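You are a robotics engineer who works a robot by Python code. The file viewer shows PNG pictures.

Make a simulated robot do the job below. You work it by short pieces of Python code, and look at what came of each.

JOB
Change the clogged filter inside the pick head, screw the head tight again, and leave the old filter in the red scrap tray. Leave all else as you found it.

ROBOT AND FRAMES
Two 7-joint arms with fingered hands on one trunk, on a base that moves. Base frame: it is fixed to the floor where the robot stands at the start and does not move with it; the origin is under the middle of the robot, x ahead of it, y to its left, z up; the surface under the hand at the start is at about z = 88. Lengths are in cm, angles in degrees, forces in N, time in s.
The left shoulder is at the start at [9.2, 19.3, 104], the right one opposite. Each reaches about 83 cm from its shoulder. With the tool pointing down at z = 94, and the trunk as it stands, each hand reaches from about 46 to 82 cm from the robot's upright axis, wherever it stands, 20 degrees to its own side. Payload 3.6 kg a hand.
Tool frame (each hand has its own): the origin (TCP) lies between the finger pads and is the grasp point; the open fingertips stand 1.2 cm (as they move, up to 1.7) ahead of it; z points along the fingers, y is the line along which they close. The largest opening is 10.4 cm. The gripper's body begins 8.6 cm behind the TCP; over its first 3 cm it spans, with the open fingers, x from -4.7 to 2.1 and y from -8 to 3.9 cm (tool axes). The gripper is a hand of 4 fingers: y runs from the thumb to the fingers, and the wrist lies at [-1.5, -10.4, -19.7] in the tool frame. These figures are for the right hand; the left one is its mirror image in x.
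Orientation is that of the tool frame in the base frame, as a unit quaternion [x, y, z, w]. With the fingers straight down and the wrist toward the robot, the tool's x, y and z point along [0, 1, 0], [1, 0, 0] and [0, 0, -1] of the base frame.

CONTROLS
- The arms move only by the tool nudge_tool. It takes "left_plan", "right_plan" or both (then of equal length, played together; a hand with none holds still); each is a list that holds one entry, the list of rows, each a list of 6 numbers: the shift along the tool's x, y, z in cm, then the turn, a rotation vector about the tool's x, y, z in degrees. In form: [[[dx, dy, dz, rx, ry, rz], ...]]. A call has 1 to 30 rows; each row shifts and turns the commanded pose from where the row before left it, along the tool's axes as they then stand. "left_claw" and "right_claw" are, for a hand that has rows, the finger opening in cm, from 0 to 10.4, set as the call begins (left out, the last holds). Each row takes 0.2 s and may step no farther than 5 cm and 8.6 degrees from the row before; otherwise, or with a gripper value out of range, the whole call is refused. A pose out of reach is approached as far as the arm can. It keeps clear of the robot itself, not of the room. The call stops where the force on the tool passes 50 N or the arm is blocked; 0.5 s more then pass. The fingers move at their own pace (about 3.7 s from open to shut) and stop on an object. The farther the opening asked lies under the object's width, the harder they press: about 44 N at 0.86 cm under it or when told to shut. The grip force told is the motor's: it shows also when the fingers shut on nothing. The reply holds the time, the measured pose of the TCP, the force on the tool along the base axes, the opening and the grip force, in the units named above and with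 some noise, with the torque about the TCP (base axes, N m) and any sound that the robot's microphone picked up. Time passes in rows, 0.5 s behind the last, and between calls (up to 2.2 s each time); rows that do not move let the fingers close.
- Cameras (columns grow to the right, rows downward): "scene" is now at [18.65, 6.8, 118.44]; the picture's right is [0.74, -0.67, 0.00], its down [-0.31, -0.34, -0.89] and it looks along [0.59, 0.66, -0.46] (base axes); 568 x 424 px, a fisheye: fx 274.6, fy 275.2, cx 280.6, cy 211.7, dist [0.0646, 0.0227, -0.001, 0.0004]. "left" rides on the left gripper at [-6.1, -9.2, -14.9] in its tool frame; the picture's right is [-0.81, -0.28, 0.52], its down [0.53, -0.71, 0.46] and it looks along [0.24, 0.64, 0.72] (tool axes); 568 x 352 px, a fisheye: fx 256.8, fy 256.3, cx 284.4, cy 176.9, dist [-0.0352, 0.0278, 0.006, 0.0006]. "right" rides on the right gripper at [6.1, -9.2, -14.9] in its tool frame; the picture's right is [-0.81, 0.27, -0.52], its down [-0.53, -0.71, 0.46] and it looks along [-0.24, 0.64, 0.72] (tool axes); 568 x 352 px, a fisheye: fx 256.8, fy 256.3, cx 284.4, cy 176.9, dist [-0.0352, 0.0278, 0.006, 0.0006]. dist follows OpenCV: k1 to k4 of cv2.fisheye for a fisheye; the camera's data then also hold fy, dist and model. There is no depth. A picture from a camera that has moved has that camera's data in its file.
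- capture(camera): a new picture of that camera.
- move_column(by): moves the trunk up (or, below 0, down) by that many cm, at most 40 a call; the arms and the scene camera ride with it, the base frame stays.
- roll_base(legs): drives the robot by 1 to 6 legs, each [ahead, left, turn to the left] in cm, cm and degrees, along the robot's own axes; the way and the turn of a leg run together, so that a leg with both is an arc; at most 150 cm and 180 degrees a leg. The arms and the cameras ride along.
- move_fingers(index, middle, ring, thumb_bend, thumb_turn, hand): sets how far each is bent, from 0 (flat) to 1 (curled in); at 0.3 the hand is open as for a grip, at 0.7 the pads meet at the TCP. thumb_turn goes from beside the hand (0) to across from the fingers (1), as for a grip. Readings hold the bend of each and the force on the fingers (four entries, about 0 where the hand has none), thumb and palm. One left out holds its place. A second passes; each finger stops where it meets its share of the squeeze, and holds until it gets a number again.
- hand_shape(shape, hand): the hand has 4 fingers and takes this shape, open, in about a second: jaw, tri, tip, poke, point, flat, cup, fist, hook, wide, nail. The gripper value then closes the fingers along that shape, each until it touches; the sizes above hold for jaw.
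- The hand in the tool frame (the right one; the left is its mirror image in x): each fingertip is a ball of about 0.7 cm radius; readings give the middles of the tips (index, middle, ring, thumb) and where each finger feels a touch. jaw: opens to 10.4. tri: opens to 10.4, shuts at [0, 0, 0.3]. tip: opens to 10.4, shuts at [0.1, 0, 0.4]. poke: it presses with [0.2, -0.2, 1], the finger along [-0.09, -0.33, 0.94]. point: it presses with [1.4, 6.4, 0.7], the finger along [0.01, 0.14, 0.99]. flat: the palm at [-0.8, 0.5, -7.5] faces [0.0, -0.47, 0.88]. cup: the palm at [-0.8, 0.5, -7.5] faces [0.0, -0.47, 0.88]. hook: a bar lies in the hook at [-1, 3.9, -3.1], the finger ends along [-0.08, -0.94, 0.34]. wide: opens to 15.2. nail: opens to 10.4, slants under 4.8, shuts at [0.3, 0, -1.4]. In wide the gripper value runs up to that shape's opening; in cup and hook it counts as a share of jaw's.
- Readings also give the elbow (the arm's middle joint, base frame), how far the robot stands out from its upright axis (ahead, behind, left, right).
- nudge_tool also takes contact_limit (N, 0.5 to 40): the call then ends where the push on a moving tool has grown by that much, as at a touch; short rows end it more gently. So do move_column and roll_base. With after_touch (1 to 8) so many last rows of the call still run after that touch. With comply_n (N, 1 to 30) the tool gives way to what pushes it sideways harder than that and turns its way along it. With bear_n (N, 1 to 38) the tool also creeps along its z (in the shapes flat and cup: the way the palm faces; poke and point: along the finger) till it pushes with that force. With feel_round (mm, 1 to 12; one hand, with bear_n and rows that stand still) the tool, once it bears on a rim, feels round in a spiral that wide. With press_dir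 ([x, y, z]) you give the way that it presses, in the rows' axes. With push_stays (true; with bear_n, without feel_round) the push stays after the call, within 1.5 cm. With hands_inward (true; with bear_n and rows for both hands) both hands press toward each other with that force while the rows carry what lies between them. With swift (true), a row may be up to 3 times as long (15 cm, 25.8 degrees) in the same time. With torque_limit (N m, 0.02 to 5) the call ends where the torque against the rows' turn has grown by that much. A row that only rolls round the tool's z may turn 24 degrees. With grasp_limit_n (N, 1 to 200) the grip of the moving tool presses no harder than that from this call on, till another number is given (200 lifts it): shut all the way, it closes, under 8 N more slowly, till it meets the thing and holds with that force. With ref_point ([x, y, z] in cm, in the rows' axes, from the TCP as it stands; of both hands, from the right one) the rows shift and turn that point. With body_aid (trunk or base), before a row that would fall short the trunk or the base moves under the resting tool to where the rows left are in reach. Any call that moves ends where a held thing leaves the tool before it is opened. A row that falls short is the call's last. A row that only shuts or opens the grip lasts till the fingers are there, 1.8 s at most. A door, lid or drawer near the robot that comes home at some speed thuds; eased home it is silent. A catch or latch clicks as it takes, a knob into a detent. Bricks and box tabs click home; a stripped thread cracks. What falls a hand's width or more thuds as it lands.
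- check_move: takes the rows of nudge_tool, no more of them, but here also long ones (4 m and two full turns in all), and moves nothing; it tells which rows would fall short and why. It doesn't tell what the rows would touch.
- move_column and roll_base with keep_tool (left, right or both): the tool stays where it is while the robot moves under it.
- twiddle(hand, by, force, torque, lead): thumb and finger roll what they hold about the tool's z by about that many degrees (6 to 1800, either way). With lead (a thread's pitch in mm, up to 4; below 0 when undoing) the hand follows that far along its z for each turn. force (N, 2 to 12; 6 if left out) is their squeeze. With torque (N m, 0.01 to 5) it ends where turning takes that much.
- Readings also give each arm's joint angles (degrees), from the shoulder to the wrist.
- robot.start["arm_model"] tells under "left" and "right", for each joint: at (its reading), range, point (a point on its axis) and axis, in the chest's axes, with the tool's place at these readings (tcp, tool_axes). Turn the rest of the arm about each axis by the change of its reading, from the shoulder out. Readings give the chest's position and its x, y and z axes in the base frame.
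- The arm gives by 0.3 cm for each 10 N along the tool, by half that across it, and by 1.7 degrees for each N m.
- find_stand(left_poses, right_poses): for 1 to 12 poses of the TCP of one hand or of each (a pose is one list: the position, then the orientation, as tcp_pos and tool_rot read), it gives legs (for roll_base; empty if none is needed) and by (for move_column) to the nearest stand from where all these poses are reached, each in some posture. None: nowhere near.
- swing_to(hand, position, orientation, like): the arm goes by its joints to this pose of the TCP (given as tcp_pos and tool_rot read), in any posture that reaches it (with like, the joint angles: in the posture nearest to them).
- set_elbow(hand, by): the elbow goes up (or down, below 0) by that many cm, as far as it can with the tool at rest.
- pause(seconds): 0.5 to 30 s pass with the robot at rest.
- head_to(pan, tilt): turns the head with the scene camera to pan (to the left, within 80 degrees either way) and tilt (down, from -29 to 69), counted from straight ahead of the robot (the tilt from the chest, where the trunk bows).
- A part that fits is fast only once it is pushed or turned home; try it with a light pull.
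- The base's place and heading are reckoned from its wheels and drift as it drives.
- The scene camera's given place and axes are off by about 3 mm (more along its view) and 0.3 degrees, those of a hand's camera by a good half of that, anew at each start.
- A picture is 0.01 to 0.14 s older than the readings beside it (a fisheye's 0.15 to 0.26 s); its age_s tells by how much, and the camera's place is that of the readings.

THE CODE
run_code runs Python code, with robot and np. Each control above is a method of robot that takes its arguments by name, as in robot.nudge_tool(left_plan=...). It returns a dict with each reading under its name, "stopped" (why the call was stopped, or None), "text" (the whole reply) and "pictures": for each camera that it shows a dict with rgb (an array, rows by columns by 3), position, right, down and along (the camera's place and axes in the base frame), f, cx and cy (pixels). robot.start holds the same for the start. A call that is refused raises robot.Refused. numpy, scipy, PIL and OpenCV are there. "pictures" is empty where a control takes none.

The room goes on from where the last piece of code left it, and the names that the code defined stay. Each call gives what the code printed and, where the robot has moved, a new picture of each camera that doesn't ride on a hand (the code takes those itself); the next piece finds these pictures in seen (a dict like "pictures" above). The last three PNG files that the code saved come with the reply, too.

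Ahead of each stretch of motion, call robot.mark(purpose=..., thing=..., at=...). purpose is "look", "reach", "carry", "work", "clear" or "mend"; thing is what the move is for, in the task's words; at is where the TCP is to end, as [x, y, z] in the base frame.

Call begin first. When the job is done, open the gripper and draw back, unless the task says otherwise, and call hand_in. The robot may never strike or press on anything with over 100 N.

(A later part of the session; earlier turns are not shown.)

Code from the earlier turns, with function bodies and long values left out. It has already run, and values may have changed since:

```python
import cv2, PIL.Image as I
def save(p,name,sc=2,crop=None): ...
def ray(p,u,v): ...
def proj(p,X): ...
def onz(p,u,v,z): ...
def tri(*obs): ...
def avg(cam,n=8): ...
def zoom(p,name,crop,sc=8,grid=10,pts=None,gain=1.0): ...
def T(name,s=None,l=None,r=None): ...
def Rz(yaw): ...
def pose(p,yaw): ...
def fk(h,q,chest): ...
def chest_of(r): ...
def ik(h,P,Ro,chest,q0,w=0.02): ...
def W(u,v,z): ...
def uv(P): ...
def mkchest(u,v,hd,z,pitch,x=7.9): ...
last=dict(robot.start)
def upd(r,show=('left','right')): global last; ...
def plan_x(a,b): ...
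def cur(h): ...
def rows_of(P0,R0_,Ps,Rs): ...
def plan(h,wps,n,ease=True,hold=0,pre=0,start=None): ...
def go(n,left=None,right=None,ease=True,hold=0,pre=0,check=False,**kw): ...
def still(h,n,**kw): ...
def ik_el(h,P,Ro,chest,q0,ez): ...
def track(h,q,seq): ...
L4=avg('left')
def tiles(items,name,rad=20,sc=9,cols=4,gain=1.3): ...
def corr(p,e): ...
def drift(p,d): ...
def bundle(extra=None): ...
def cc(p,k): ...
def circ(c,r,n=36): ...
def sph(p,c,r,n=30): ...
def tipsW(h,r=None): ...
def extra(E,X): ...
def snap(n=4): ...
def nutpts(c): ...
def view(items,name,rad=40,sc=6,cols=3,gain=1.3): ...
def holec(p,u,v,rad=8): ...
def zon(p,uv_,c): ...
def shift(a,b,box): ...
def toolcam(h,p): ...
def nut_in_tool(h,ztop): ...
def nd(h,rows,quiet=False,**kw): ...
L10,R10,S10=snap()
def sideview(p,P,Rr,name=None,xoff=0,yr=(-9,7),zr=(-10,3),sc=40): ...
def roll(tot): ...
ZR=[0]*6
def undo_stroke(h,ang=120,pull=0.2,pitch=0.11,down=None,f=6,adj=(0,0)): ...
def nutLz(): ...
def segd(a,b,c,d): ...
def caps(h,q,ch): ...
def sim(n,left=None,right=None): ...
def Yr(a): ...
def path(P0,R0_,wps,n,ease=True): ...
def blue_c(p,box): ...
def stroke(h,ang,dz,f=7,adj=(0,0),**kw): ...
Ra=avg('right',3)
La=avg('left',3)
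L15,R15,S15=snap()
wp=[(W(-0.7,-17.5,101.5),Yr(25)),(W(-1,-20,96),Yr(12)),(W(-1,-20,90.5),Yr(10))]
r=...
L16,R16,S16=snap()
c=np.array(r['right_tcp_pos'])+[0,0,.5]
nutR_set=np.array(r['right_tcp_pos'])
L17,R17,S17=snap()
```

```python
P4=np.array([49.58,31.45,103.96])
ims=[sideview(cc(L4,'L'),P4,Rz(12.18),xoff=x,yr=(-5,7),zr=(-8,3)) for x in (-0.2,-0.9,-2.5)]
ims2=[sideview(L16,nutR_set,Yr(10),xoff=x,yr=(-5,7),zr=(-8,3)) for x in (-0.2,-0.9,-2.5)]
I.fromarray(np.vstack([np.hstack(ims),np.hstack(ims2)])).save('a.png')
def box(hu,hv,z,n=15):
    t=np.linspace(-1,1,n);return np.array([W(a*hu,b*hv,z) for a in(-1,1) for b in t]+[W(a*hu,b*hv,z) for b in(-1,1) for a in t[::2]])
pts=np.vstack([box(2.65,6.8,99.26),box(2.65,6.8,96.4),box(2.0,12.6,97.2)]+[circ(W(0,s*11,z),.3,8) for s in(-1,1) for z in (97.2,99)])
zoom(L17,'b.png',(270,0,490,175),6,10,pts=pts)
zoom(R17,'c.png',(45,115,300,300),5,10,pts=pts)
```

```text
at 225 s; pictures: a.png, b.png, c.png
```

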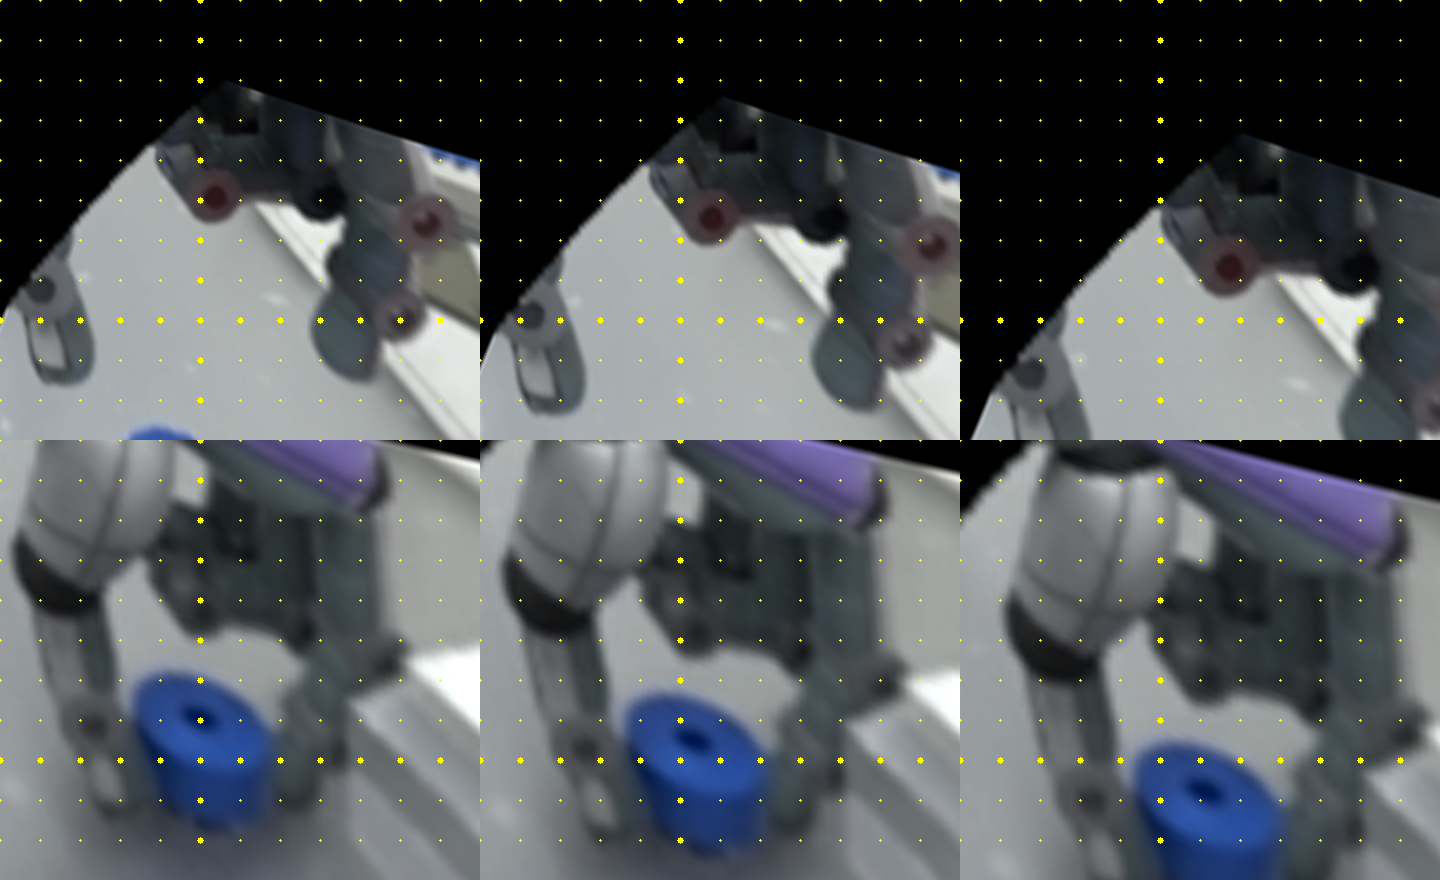

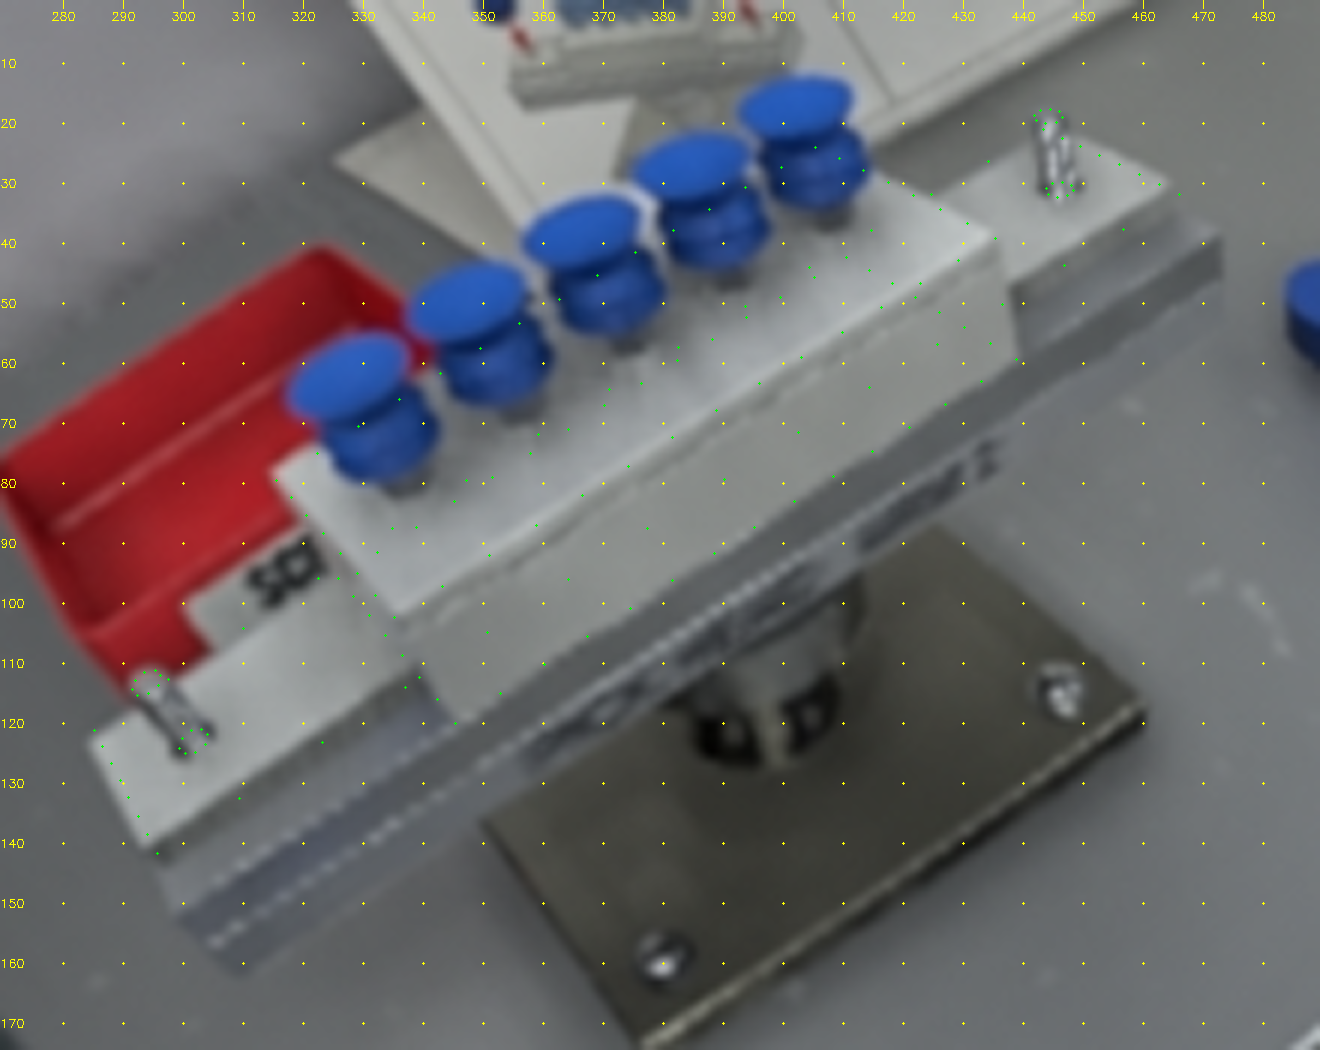

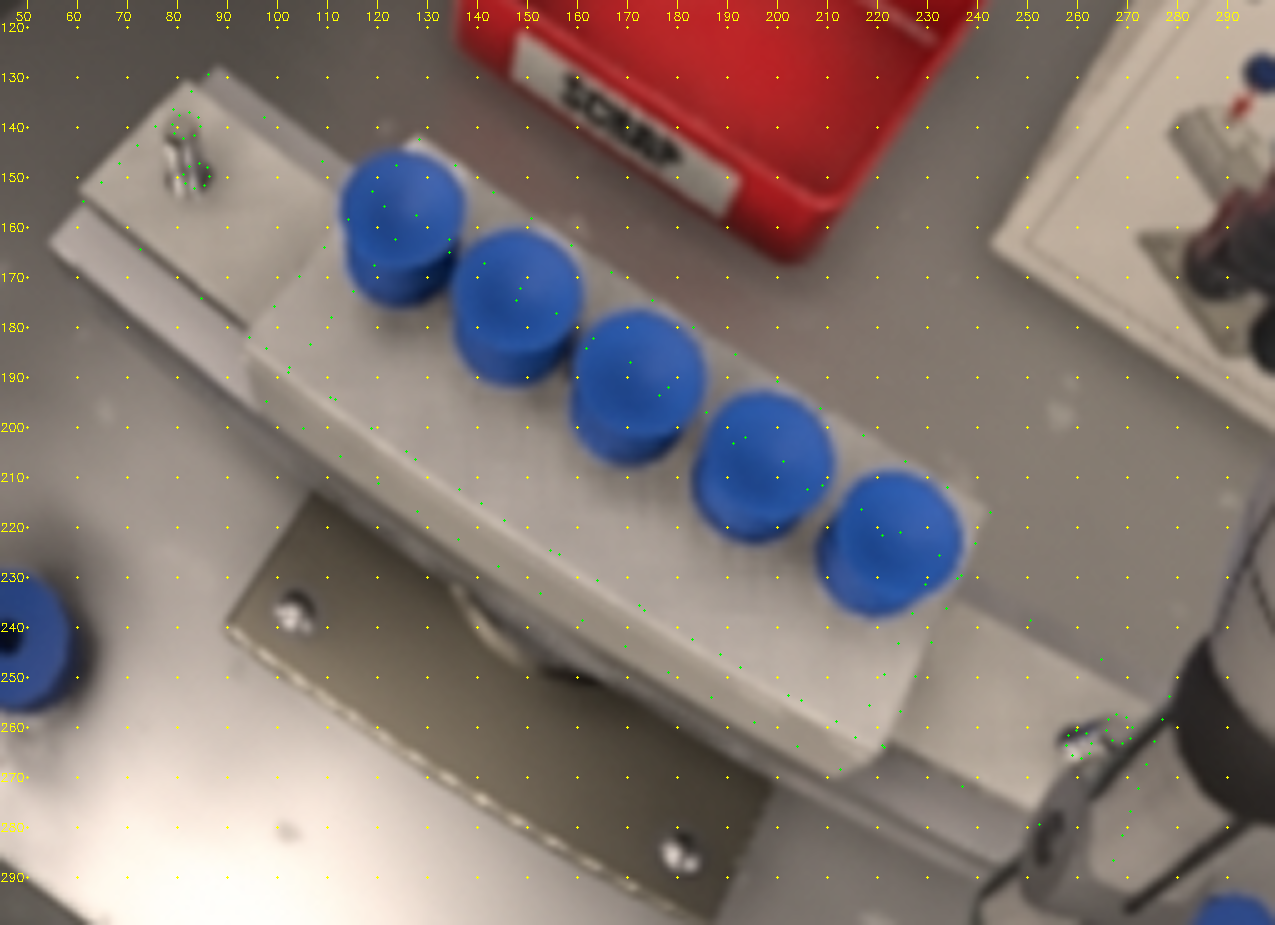

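```python
P,Rr=cur('right');o,d=ray(S17,291.5,281.5);o=Rr.inv().apply(o-P);d=Rr.inv().apply(d)
for y in(-.3,0,.4):print(o+d*(y-o[1])/d[1])
wp=[(W(0,-1.5,105),Yr(0)),(W(0,0,102.5),Yr(0)),(W(0,0,100.0),Yr(0))]
sim(10,right=wp);go(10,right=wp,check=True)
go(10,right=wp,right_claw=6.8)
L18,R18,S18=snap()
zoom(L18,'a.png',(270,0,490,175),6,10)
zoom(R18,'b.png',(120,130,400,340),4,10,pts=pts)
zoom(S18,'c.png',(165,260,320,365),7)
```

```text
[-1.56 -0.3  -3.6 ]
[-1.53  0.   -3.38]
[-1.49  0.4  -3.09]
right end q [ 124.   -6. -103.   80. -116.   76.  -89.] max err 0.0 elbow [-17.07 -29.19 124.96]
post [7.6 7.6 7.6 7.6 7.6 7.6 7.6 7.6 7.6 7.6]
arms (np.float64(6.274585552756354), 'wrist', 'cam', 9)
every row is in reach
right fingertips at the last pose, as now bent (base frame): [[52.2, 43.9, 99.6], [52.9, 42.2, 99.6], [46.8, 39.2, 105.6], [41.2, 40.5, 99.8]]
t 227.3 stopped: None
   right joints allow a turn about the tool's z of : [40.0, -60.0]
   stops so far : 2
  right pos [ 46.94  41.63 100.11] uv [ -0.1   -0.21 100.11] rot [ 0.02  0.16 12.75] F [1.1, -0.2, 0.7] T [0.0, 0.01, 0.02] open 6.97 grip 0.0
     ff [0.0, 0.1, 0.0, 0.0, 0.0, 0.1] tips [[0.81, 4.12, 0.39], [-0.9, 4.15, 0.38], [-2.49, -0.7, -5.61], [-0.02, -4.2, 0.31]] q [116.2, -4.5, -93.5, 80.0, -124.6, 83.3, -93.5] elbow [-16.73 -29.65 121.32]
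at 227 s; pictures: scene, a.png, b.png, c.png
```

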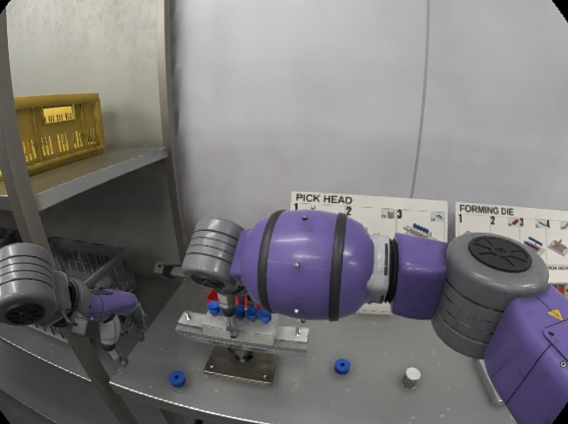

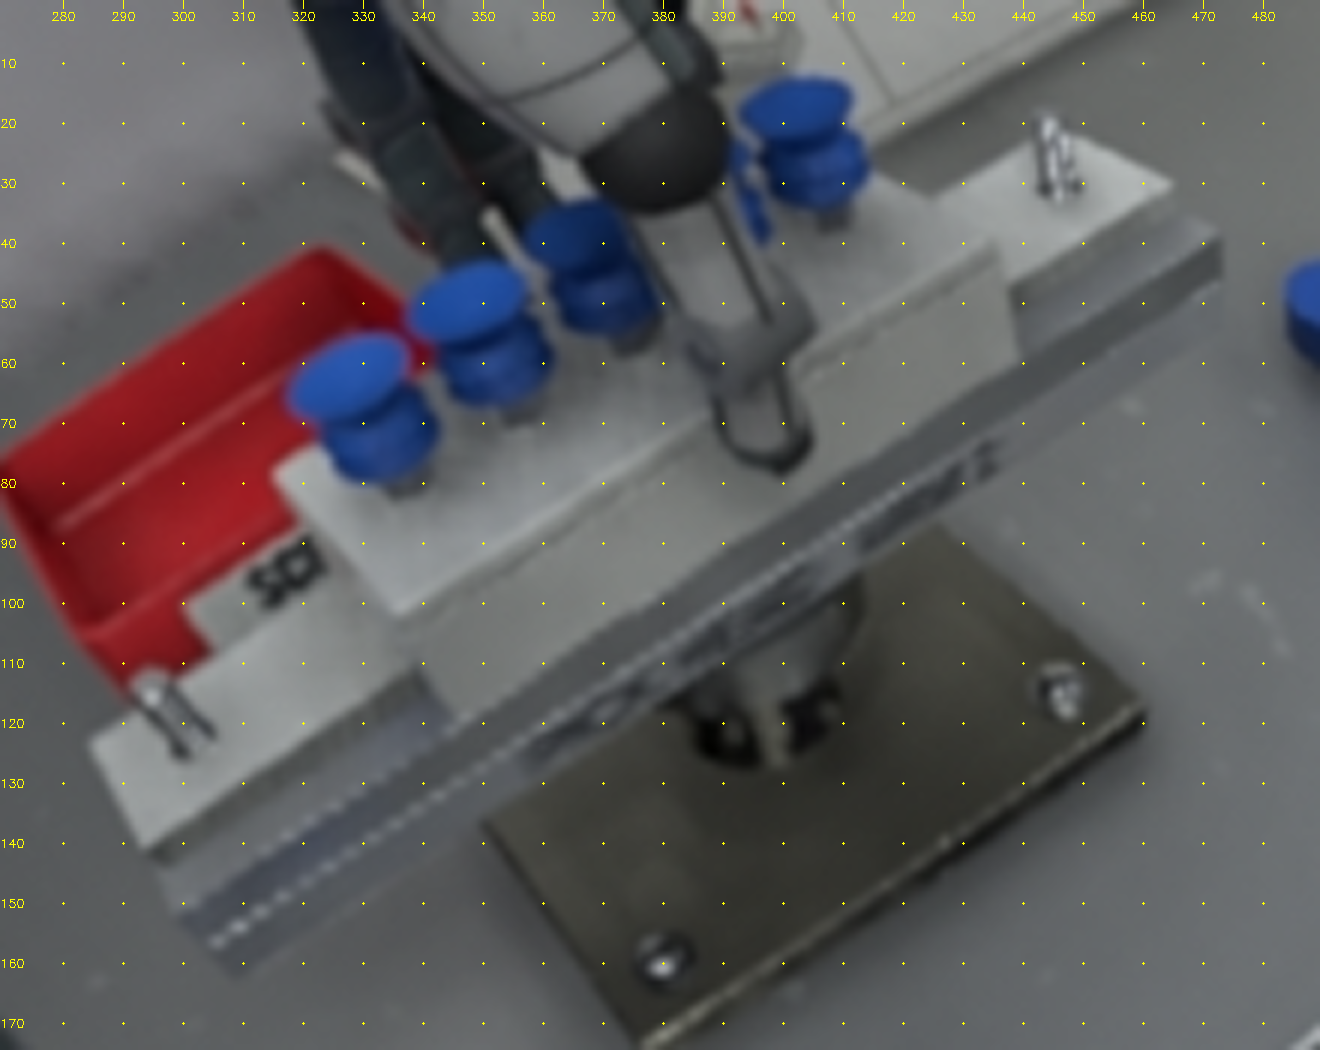

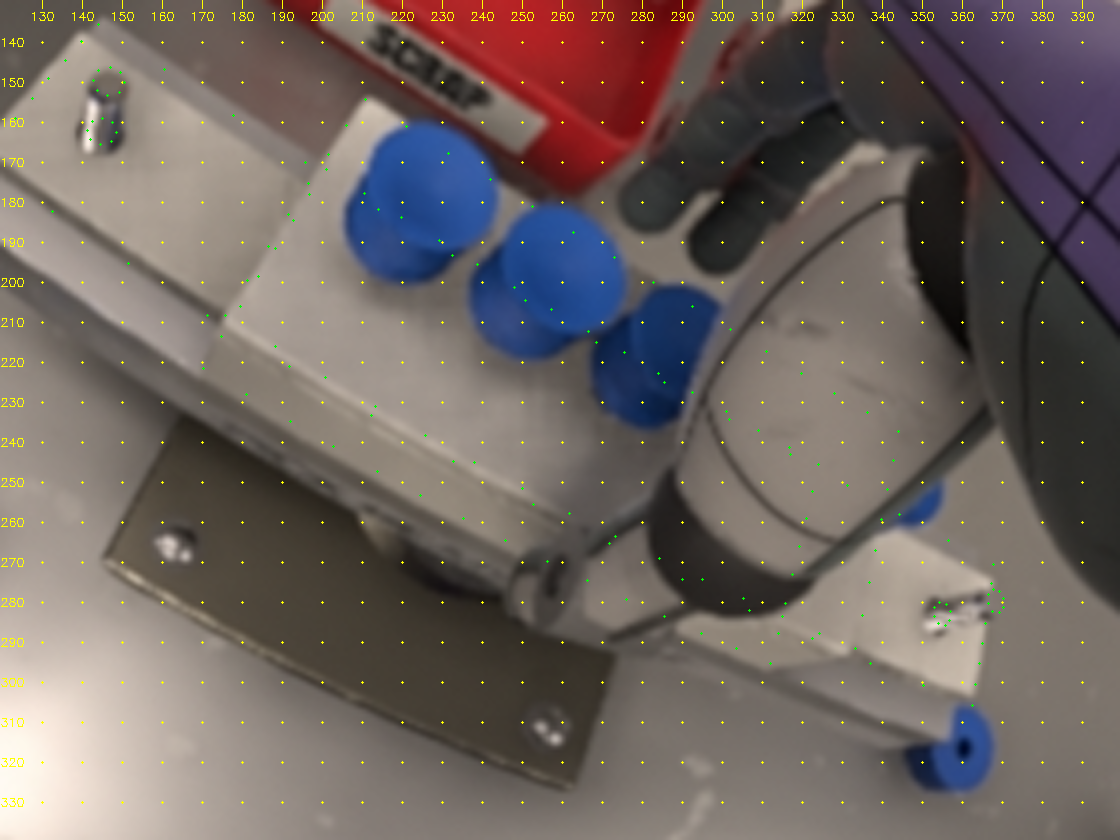

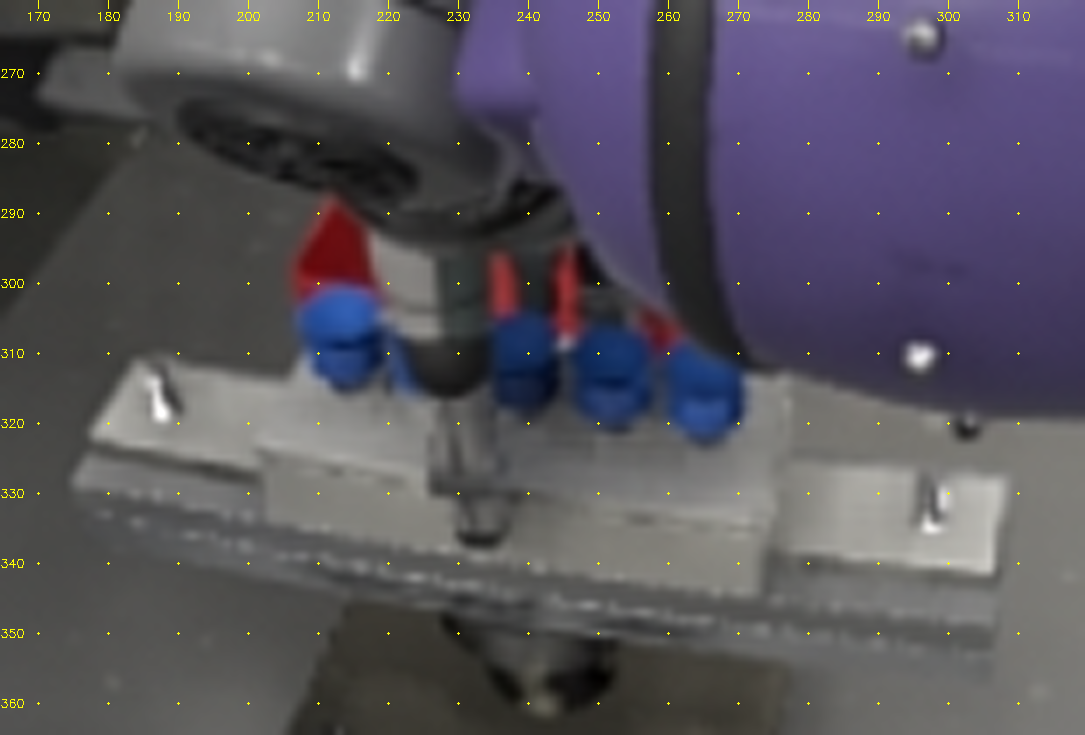

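```python
r=nd('right',[[0.02,0,.25,0,0,0]]*5,contact_limit=3)
r=nd('right',[ZR,ZR,ZR],claw=4.0,grasp_limit_n=30)
print(r['right_fingertips'],r['right_wrist_torque'])
L19,R19,S19=snap()
zoom(L19,'a.png',(270,0,490,175),5,10)
zoom(R19,'b.png',(110,120,400,340),4,10,pts=pts)
```

```text
229.1 stopped in row 5 (right hand): the force on the tool changed by as much as was asked; the commanded pose now lies on the row's line, as far along as the tool got [ 0.1   0.03 99.1 ] [-0.16 -0.02 -0.06] F [-0.4, -0.2, 2.0] Tz 0.0 op 6.98 g 0.1 [0.0, 0.0, 1.5, 0.0, 0.0, 0.0] {'right_touch': [None, None, [-2.71, 0.93, -2.91], None], 'stopped in row 5 (right hand)': "the force on the tool changed by as much as was asked; the commanded pose now lies on the row's line, as far along as the tool got"}
230.8 None [ 0.08 -0.01 99.07] [-0.11  0.23  0.01] F [0.2, -0.8, -1.2] Tz -0.03 op 4.27 g 17.4 [11.9, 12.6, 0.0, 0.1, 24.8, 0.0] {'right_mean force': [-0.15, 0.06, 0.99], 'right_touch': [[0.87, 2.66, 0.4], [-0.83, 2.6, 0.38], None, [0.02, -3.01, 0.3]]}
[[0.9, 3.13, 0.37], [-0.77, 3.17, 0.42], [-2.46, -0.61, -6.36], [-0.01, -3.38, 0.31]] [0.0, -0.02, -0.03]
at 231 s; pictures: scene, a.png, b.png
```

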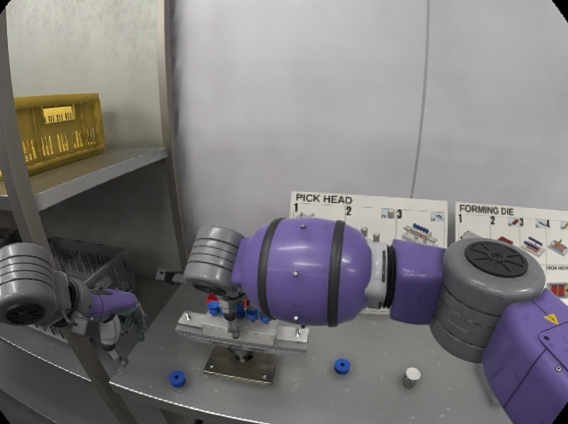

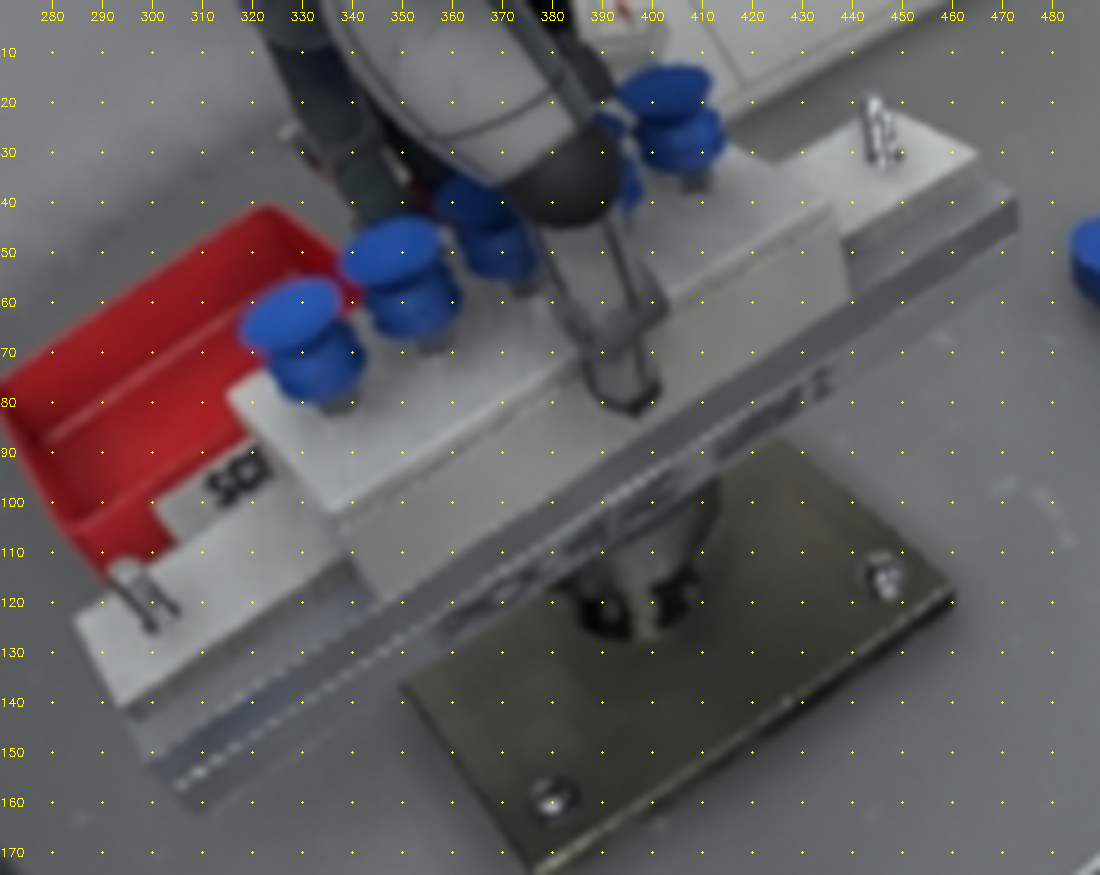

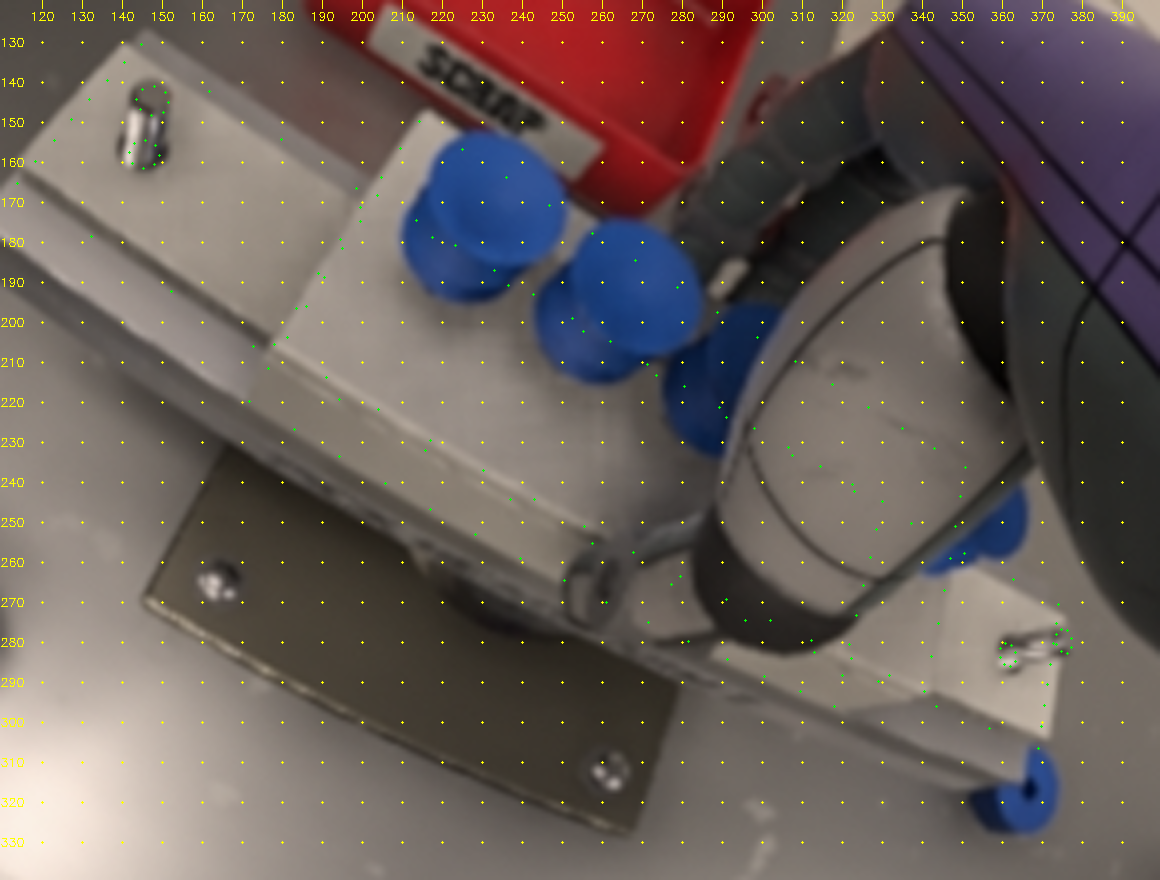

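```python
cov_grip=cur('right');cov_q=last['right_joint angles']
robot.mark(purpose='carry',thing='cover of the pick head',at=list(W(0,0,104)))
r=nd('right',[[0,0,-.2,0,0,0]]*4,contact_limit=12)
La,Ra,Sa=snap(2)
if not r['stopped'] and abs(r['right_wrist_force'][2])<8:
    r=nd('right',[[0,0,-.4,0,0,0]]*4+[[0,0,-.65,0,0,0]]*4,contact_limit=8)
print(r['right_fingertips'],r['right_wrist_torque'])
L20,R20,S20=snap()
zoom(L20,'a.png',(250,0,490,175),5,10)
zoom(R20,'b.png',(110,120,400,340),4,10)
zoom(S20,'c.png',(165,260,320,365),7)
```

```text
232.1 None [-0.03  0.05 99.92] [-0.18  0.14  0.01] F [0.5, -0.4, -2.2] Tz 0.02 op 4.25 g 17.3 [12.5, 12.5, 0.1, 0.0, 24.7, 0.0] {'right_touch': [[0.78, 2.59, 0.4], [-0.88, 2.63, 0.43], None, [-0.05, -2.94, 0.28]]}
233.7 stopped in row 6 (right hand): the held thing left the tool; the commanded pose is now the measured one [  0.02  -0.03 102.85] [-0.16 -0.02  0.01] F [0.1, -0.2, -0.5] Tz 0.0 op 4.03 g 0.1 [0.0, 0.0, 0.0, 0.1, 0.0, 0.1] {'stopped in row 6 (right hand)': 'the held thing left the tool; the commanded pose is now the measured one'}
[[0.9, 2.98, 0.47], [-0.82, 2.97, 0.56], [-2.53, -0.71, -5.49], [-0.15, -3.28, 0.34]] [0.0, -0.03, 0.0]
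at 234 s; pictures: scene, a.png, b.png, c.png
```

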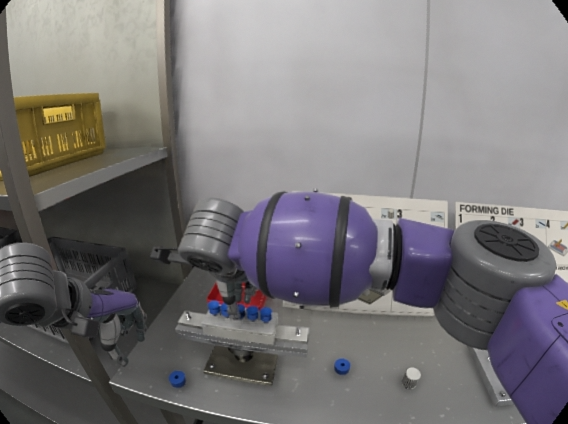

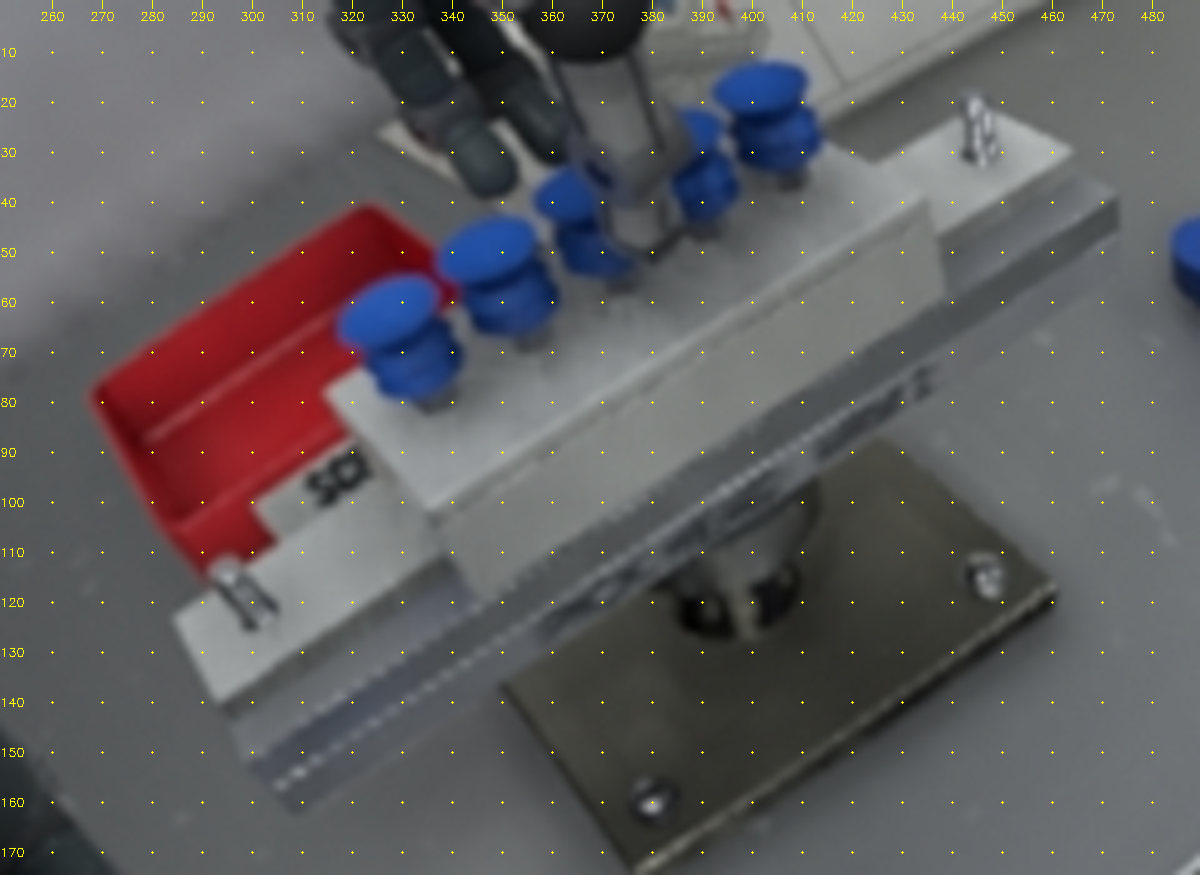

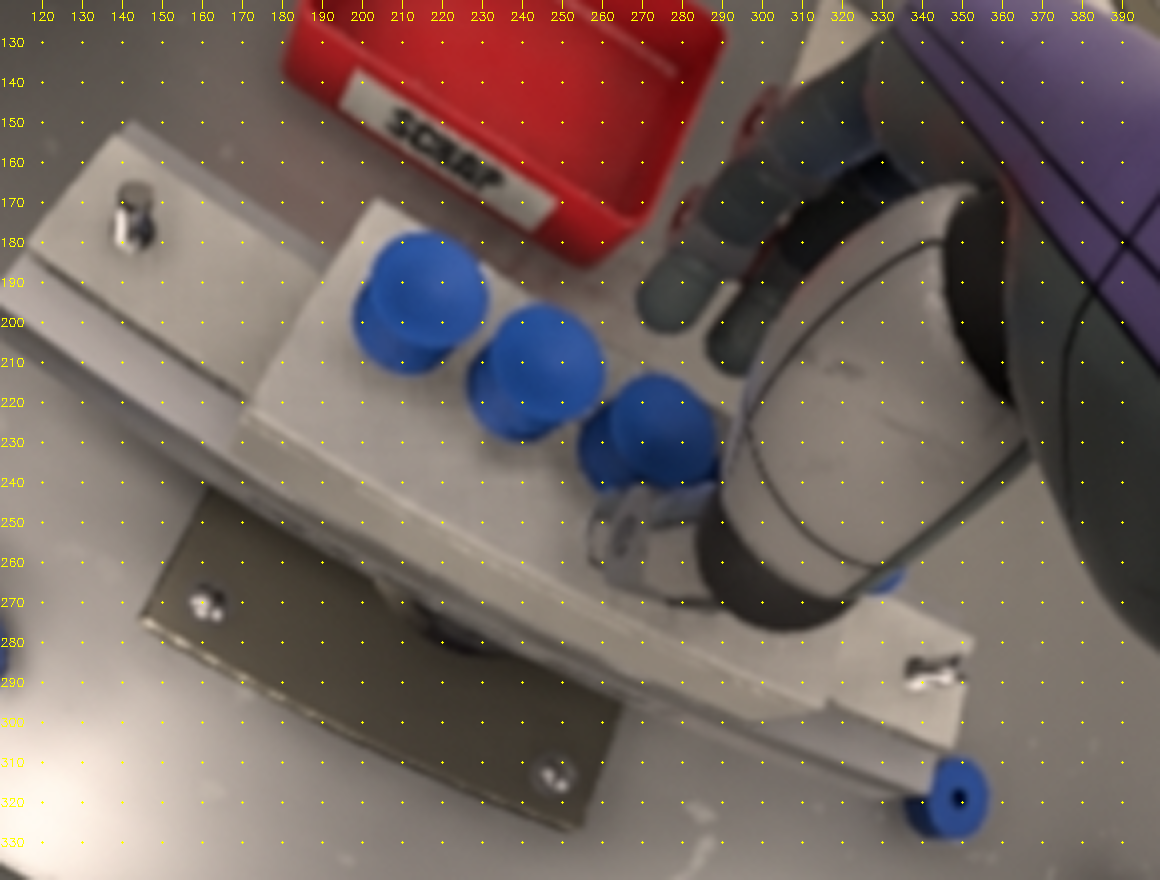

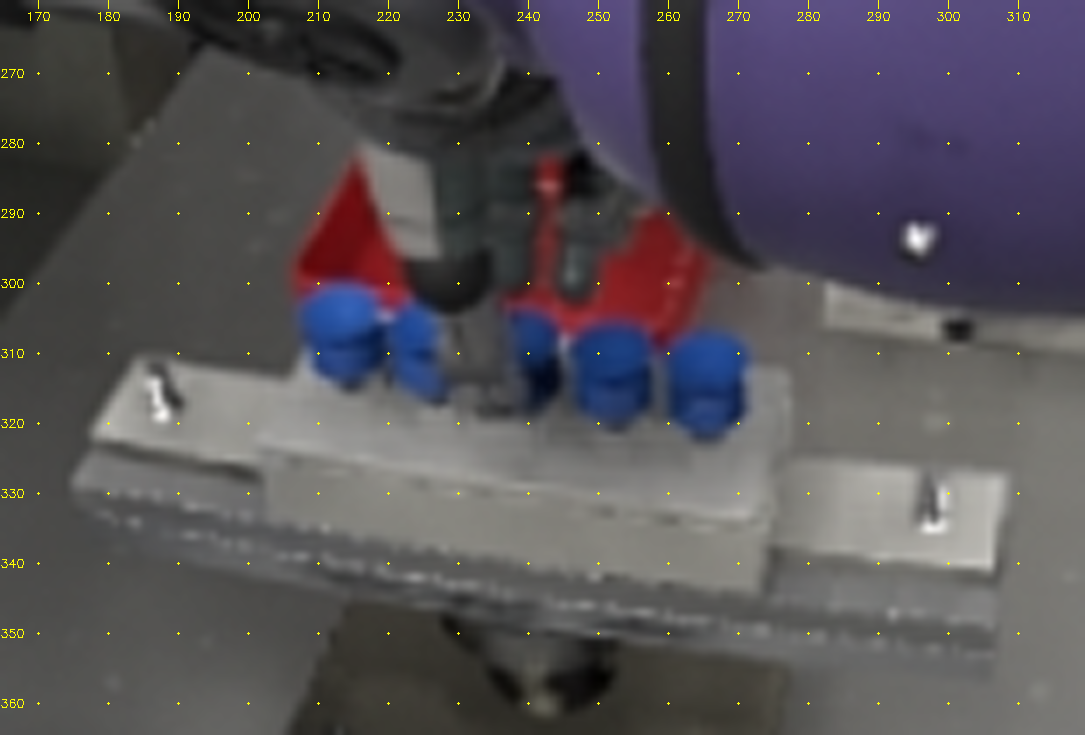

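```python
for bx in [(205,145,290,220),(165,180,215,215),(335,235,372,265)]:
    try: print(bx,shift(R19,Ra,bx))
    except Exception as e: print(e)
tiles([(L19,385,65),(La,385,65),(R19,265,235),(Ra,265,235)],'a.png',55,6,2,1.4)
zoom(La,'b.png',(250,0,490,175),5,10)
zoom(L10,'c.png',(210,200,380,352),7,10)
```

```text
(205, 145, 290, 220) [-0.17  0.76]
(165, 180, 215, 215) [-0.23  0.44]
(335, 235, 372, 265) [-0.34  0.53]
at 234 s; pictures: a.png, b.png, c.png
```

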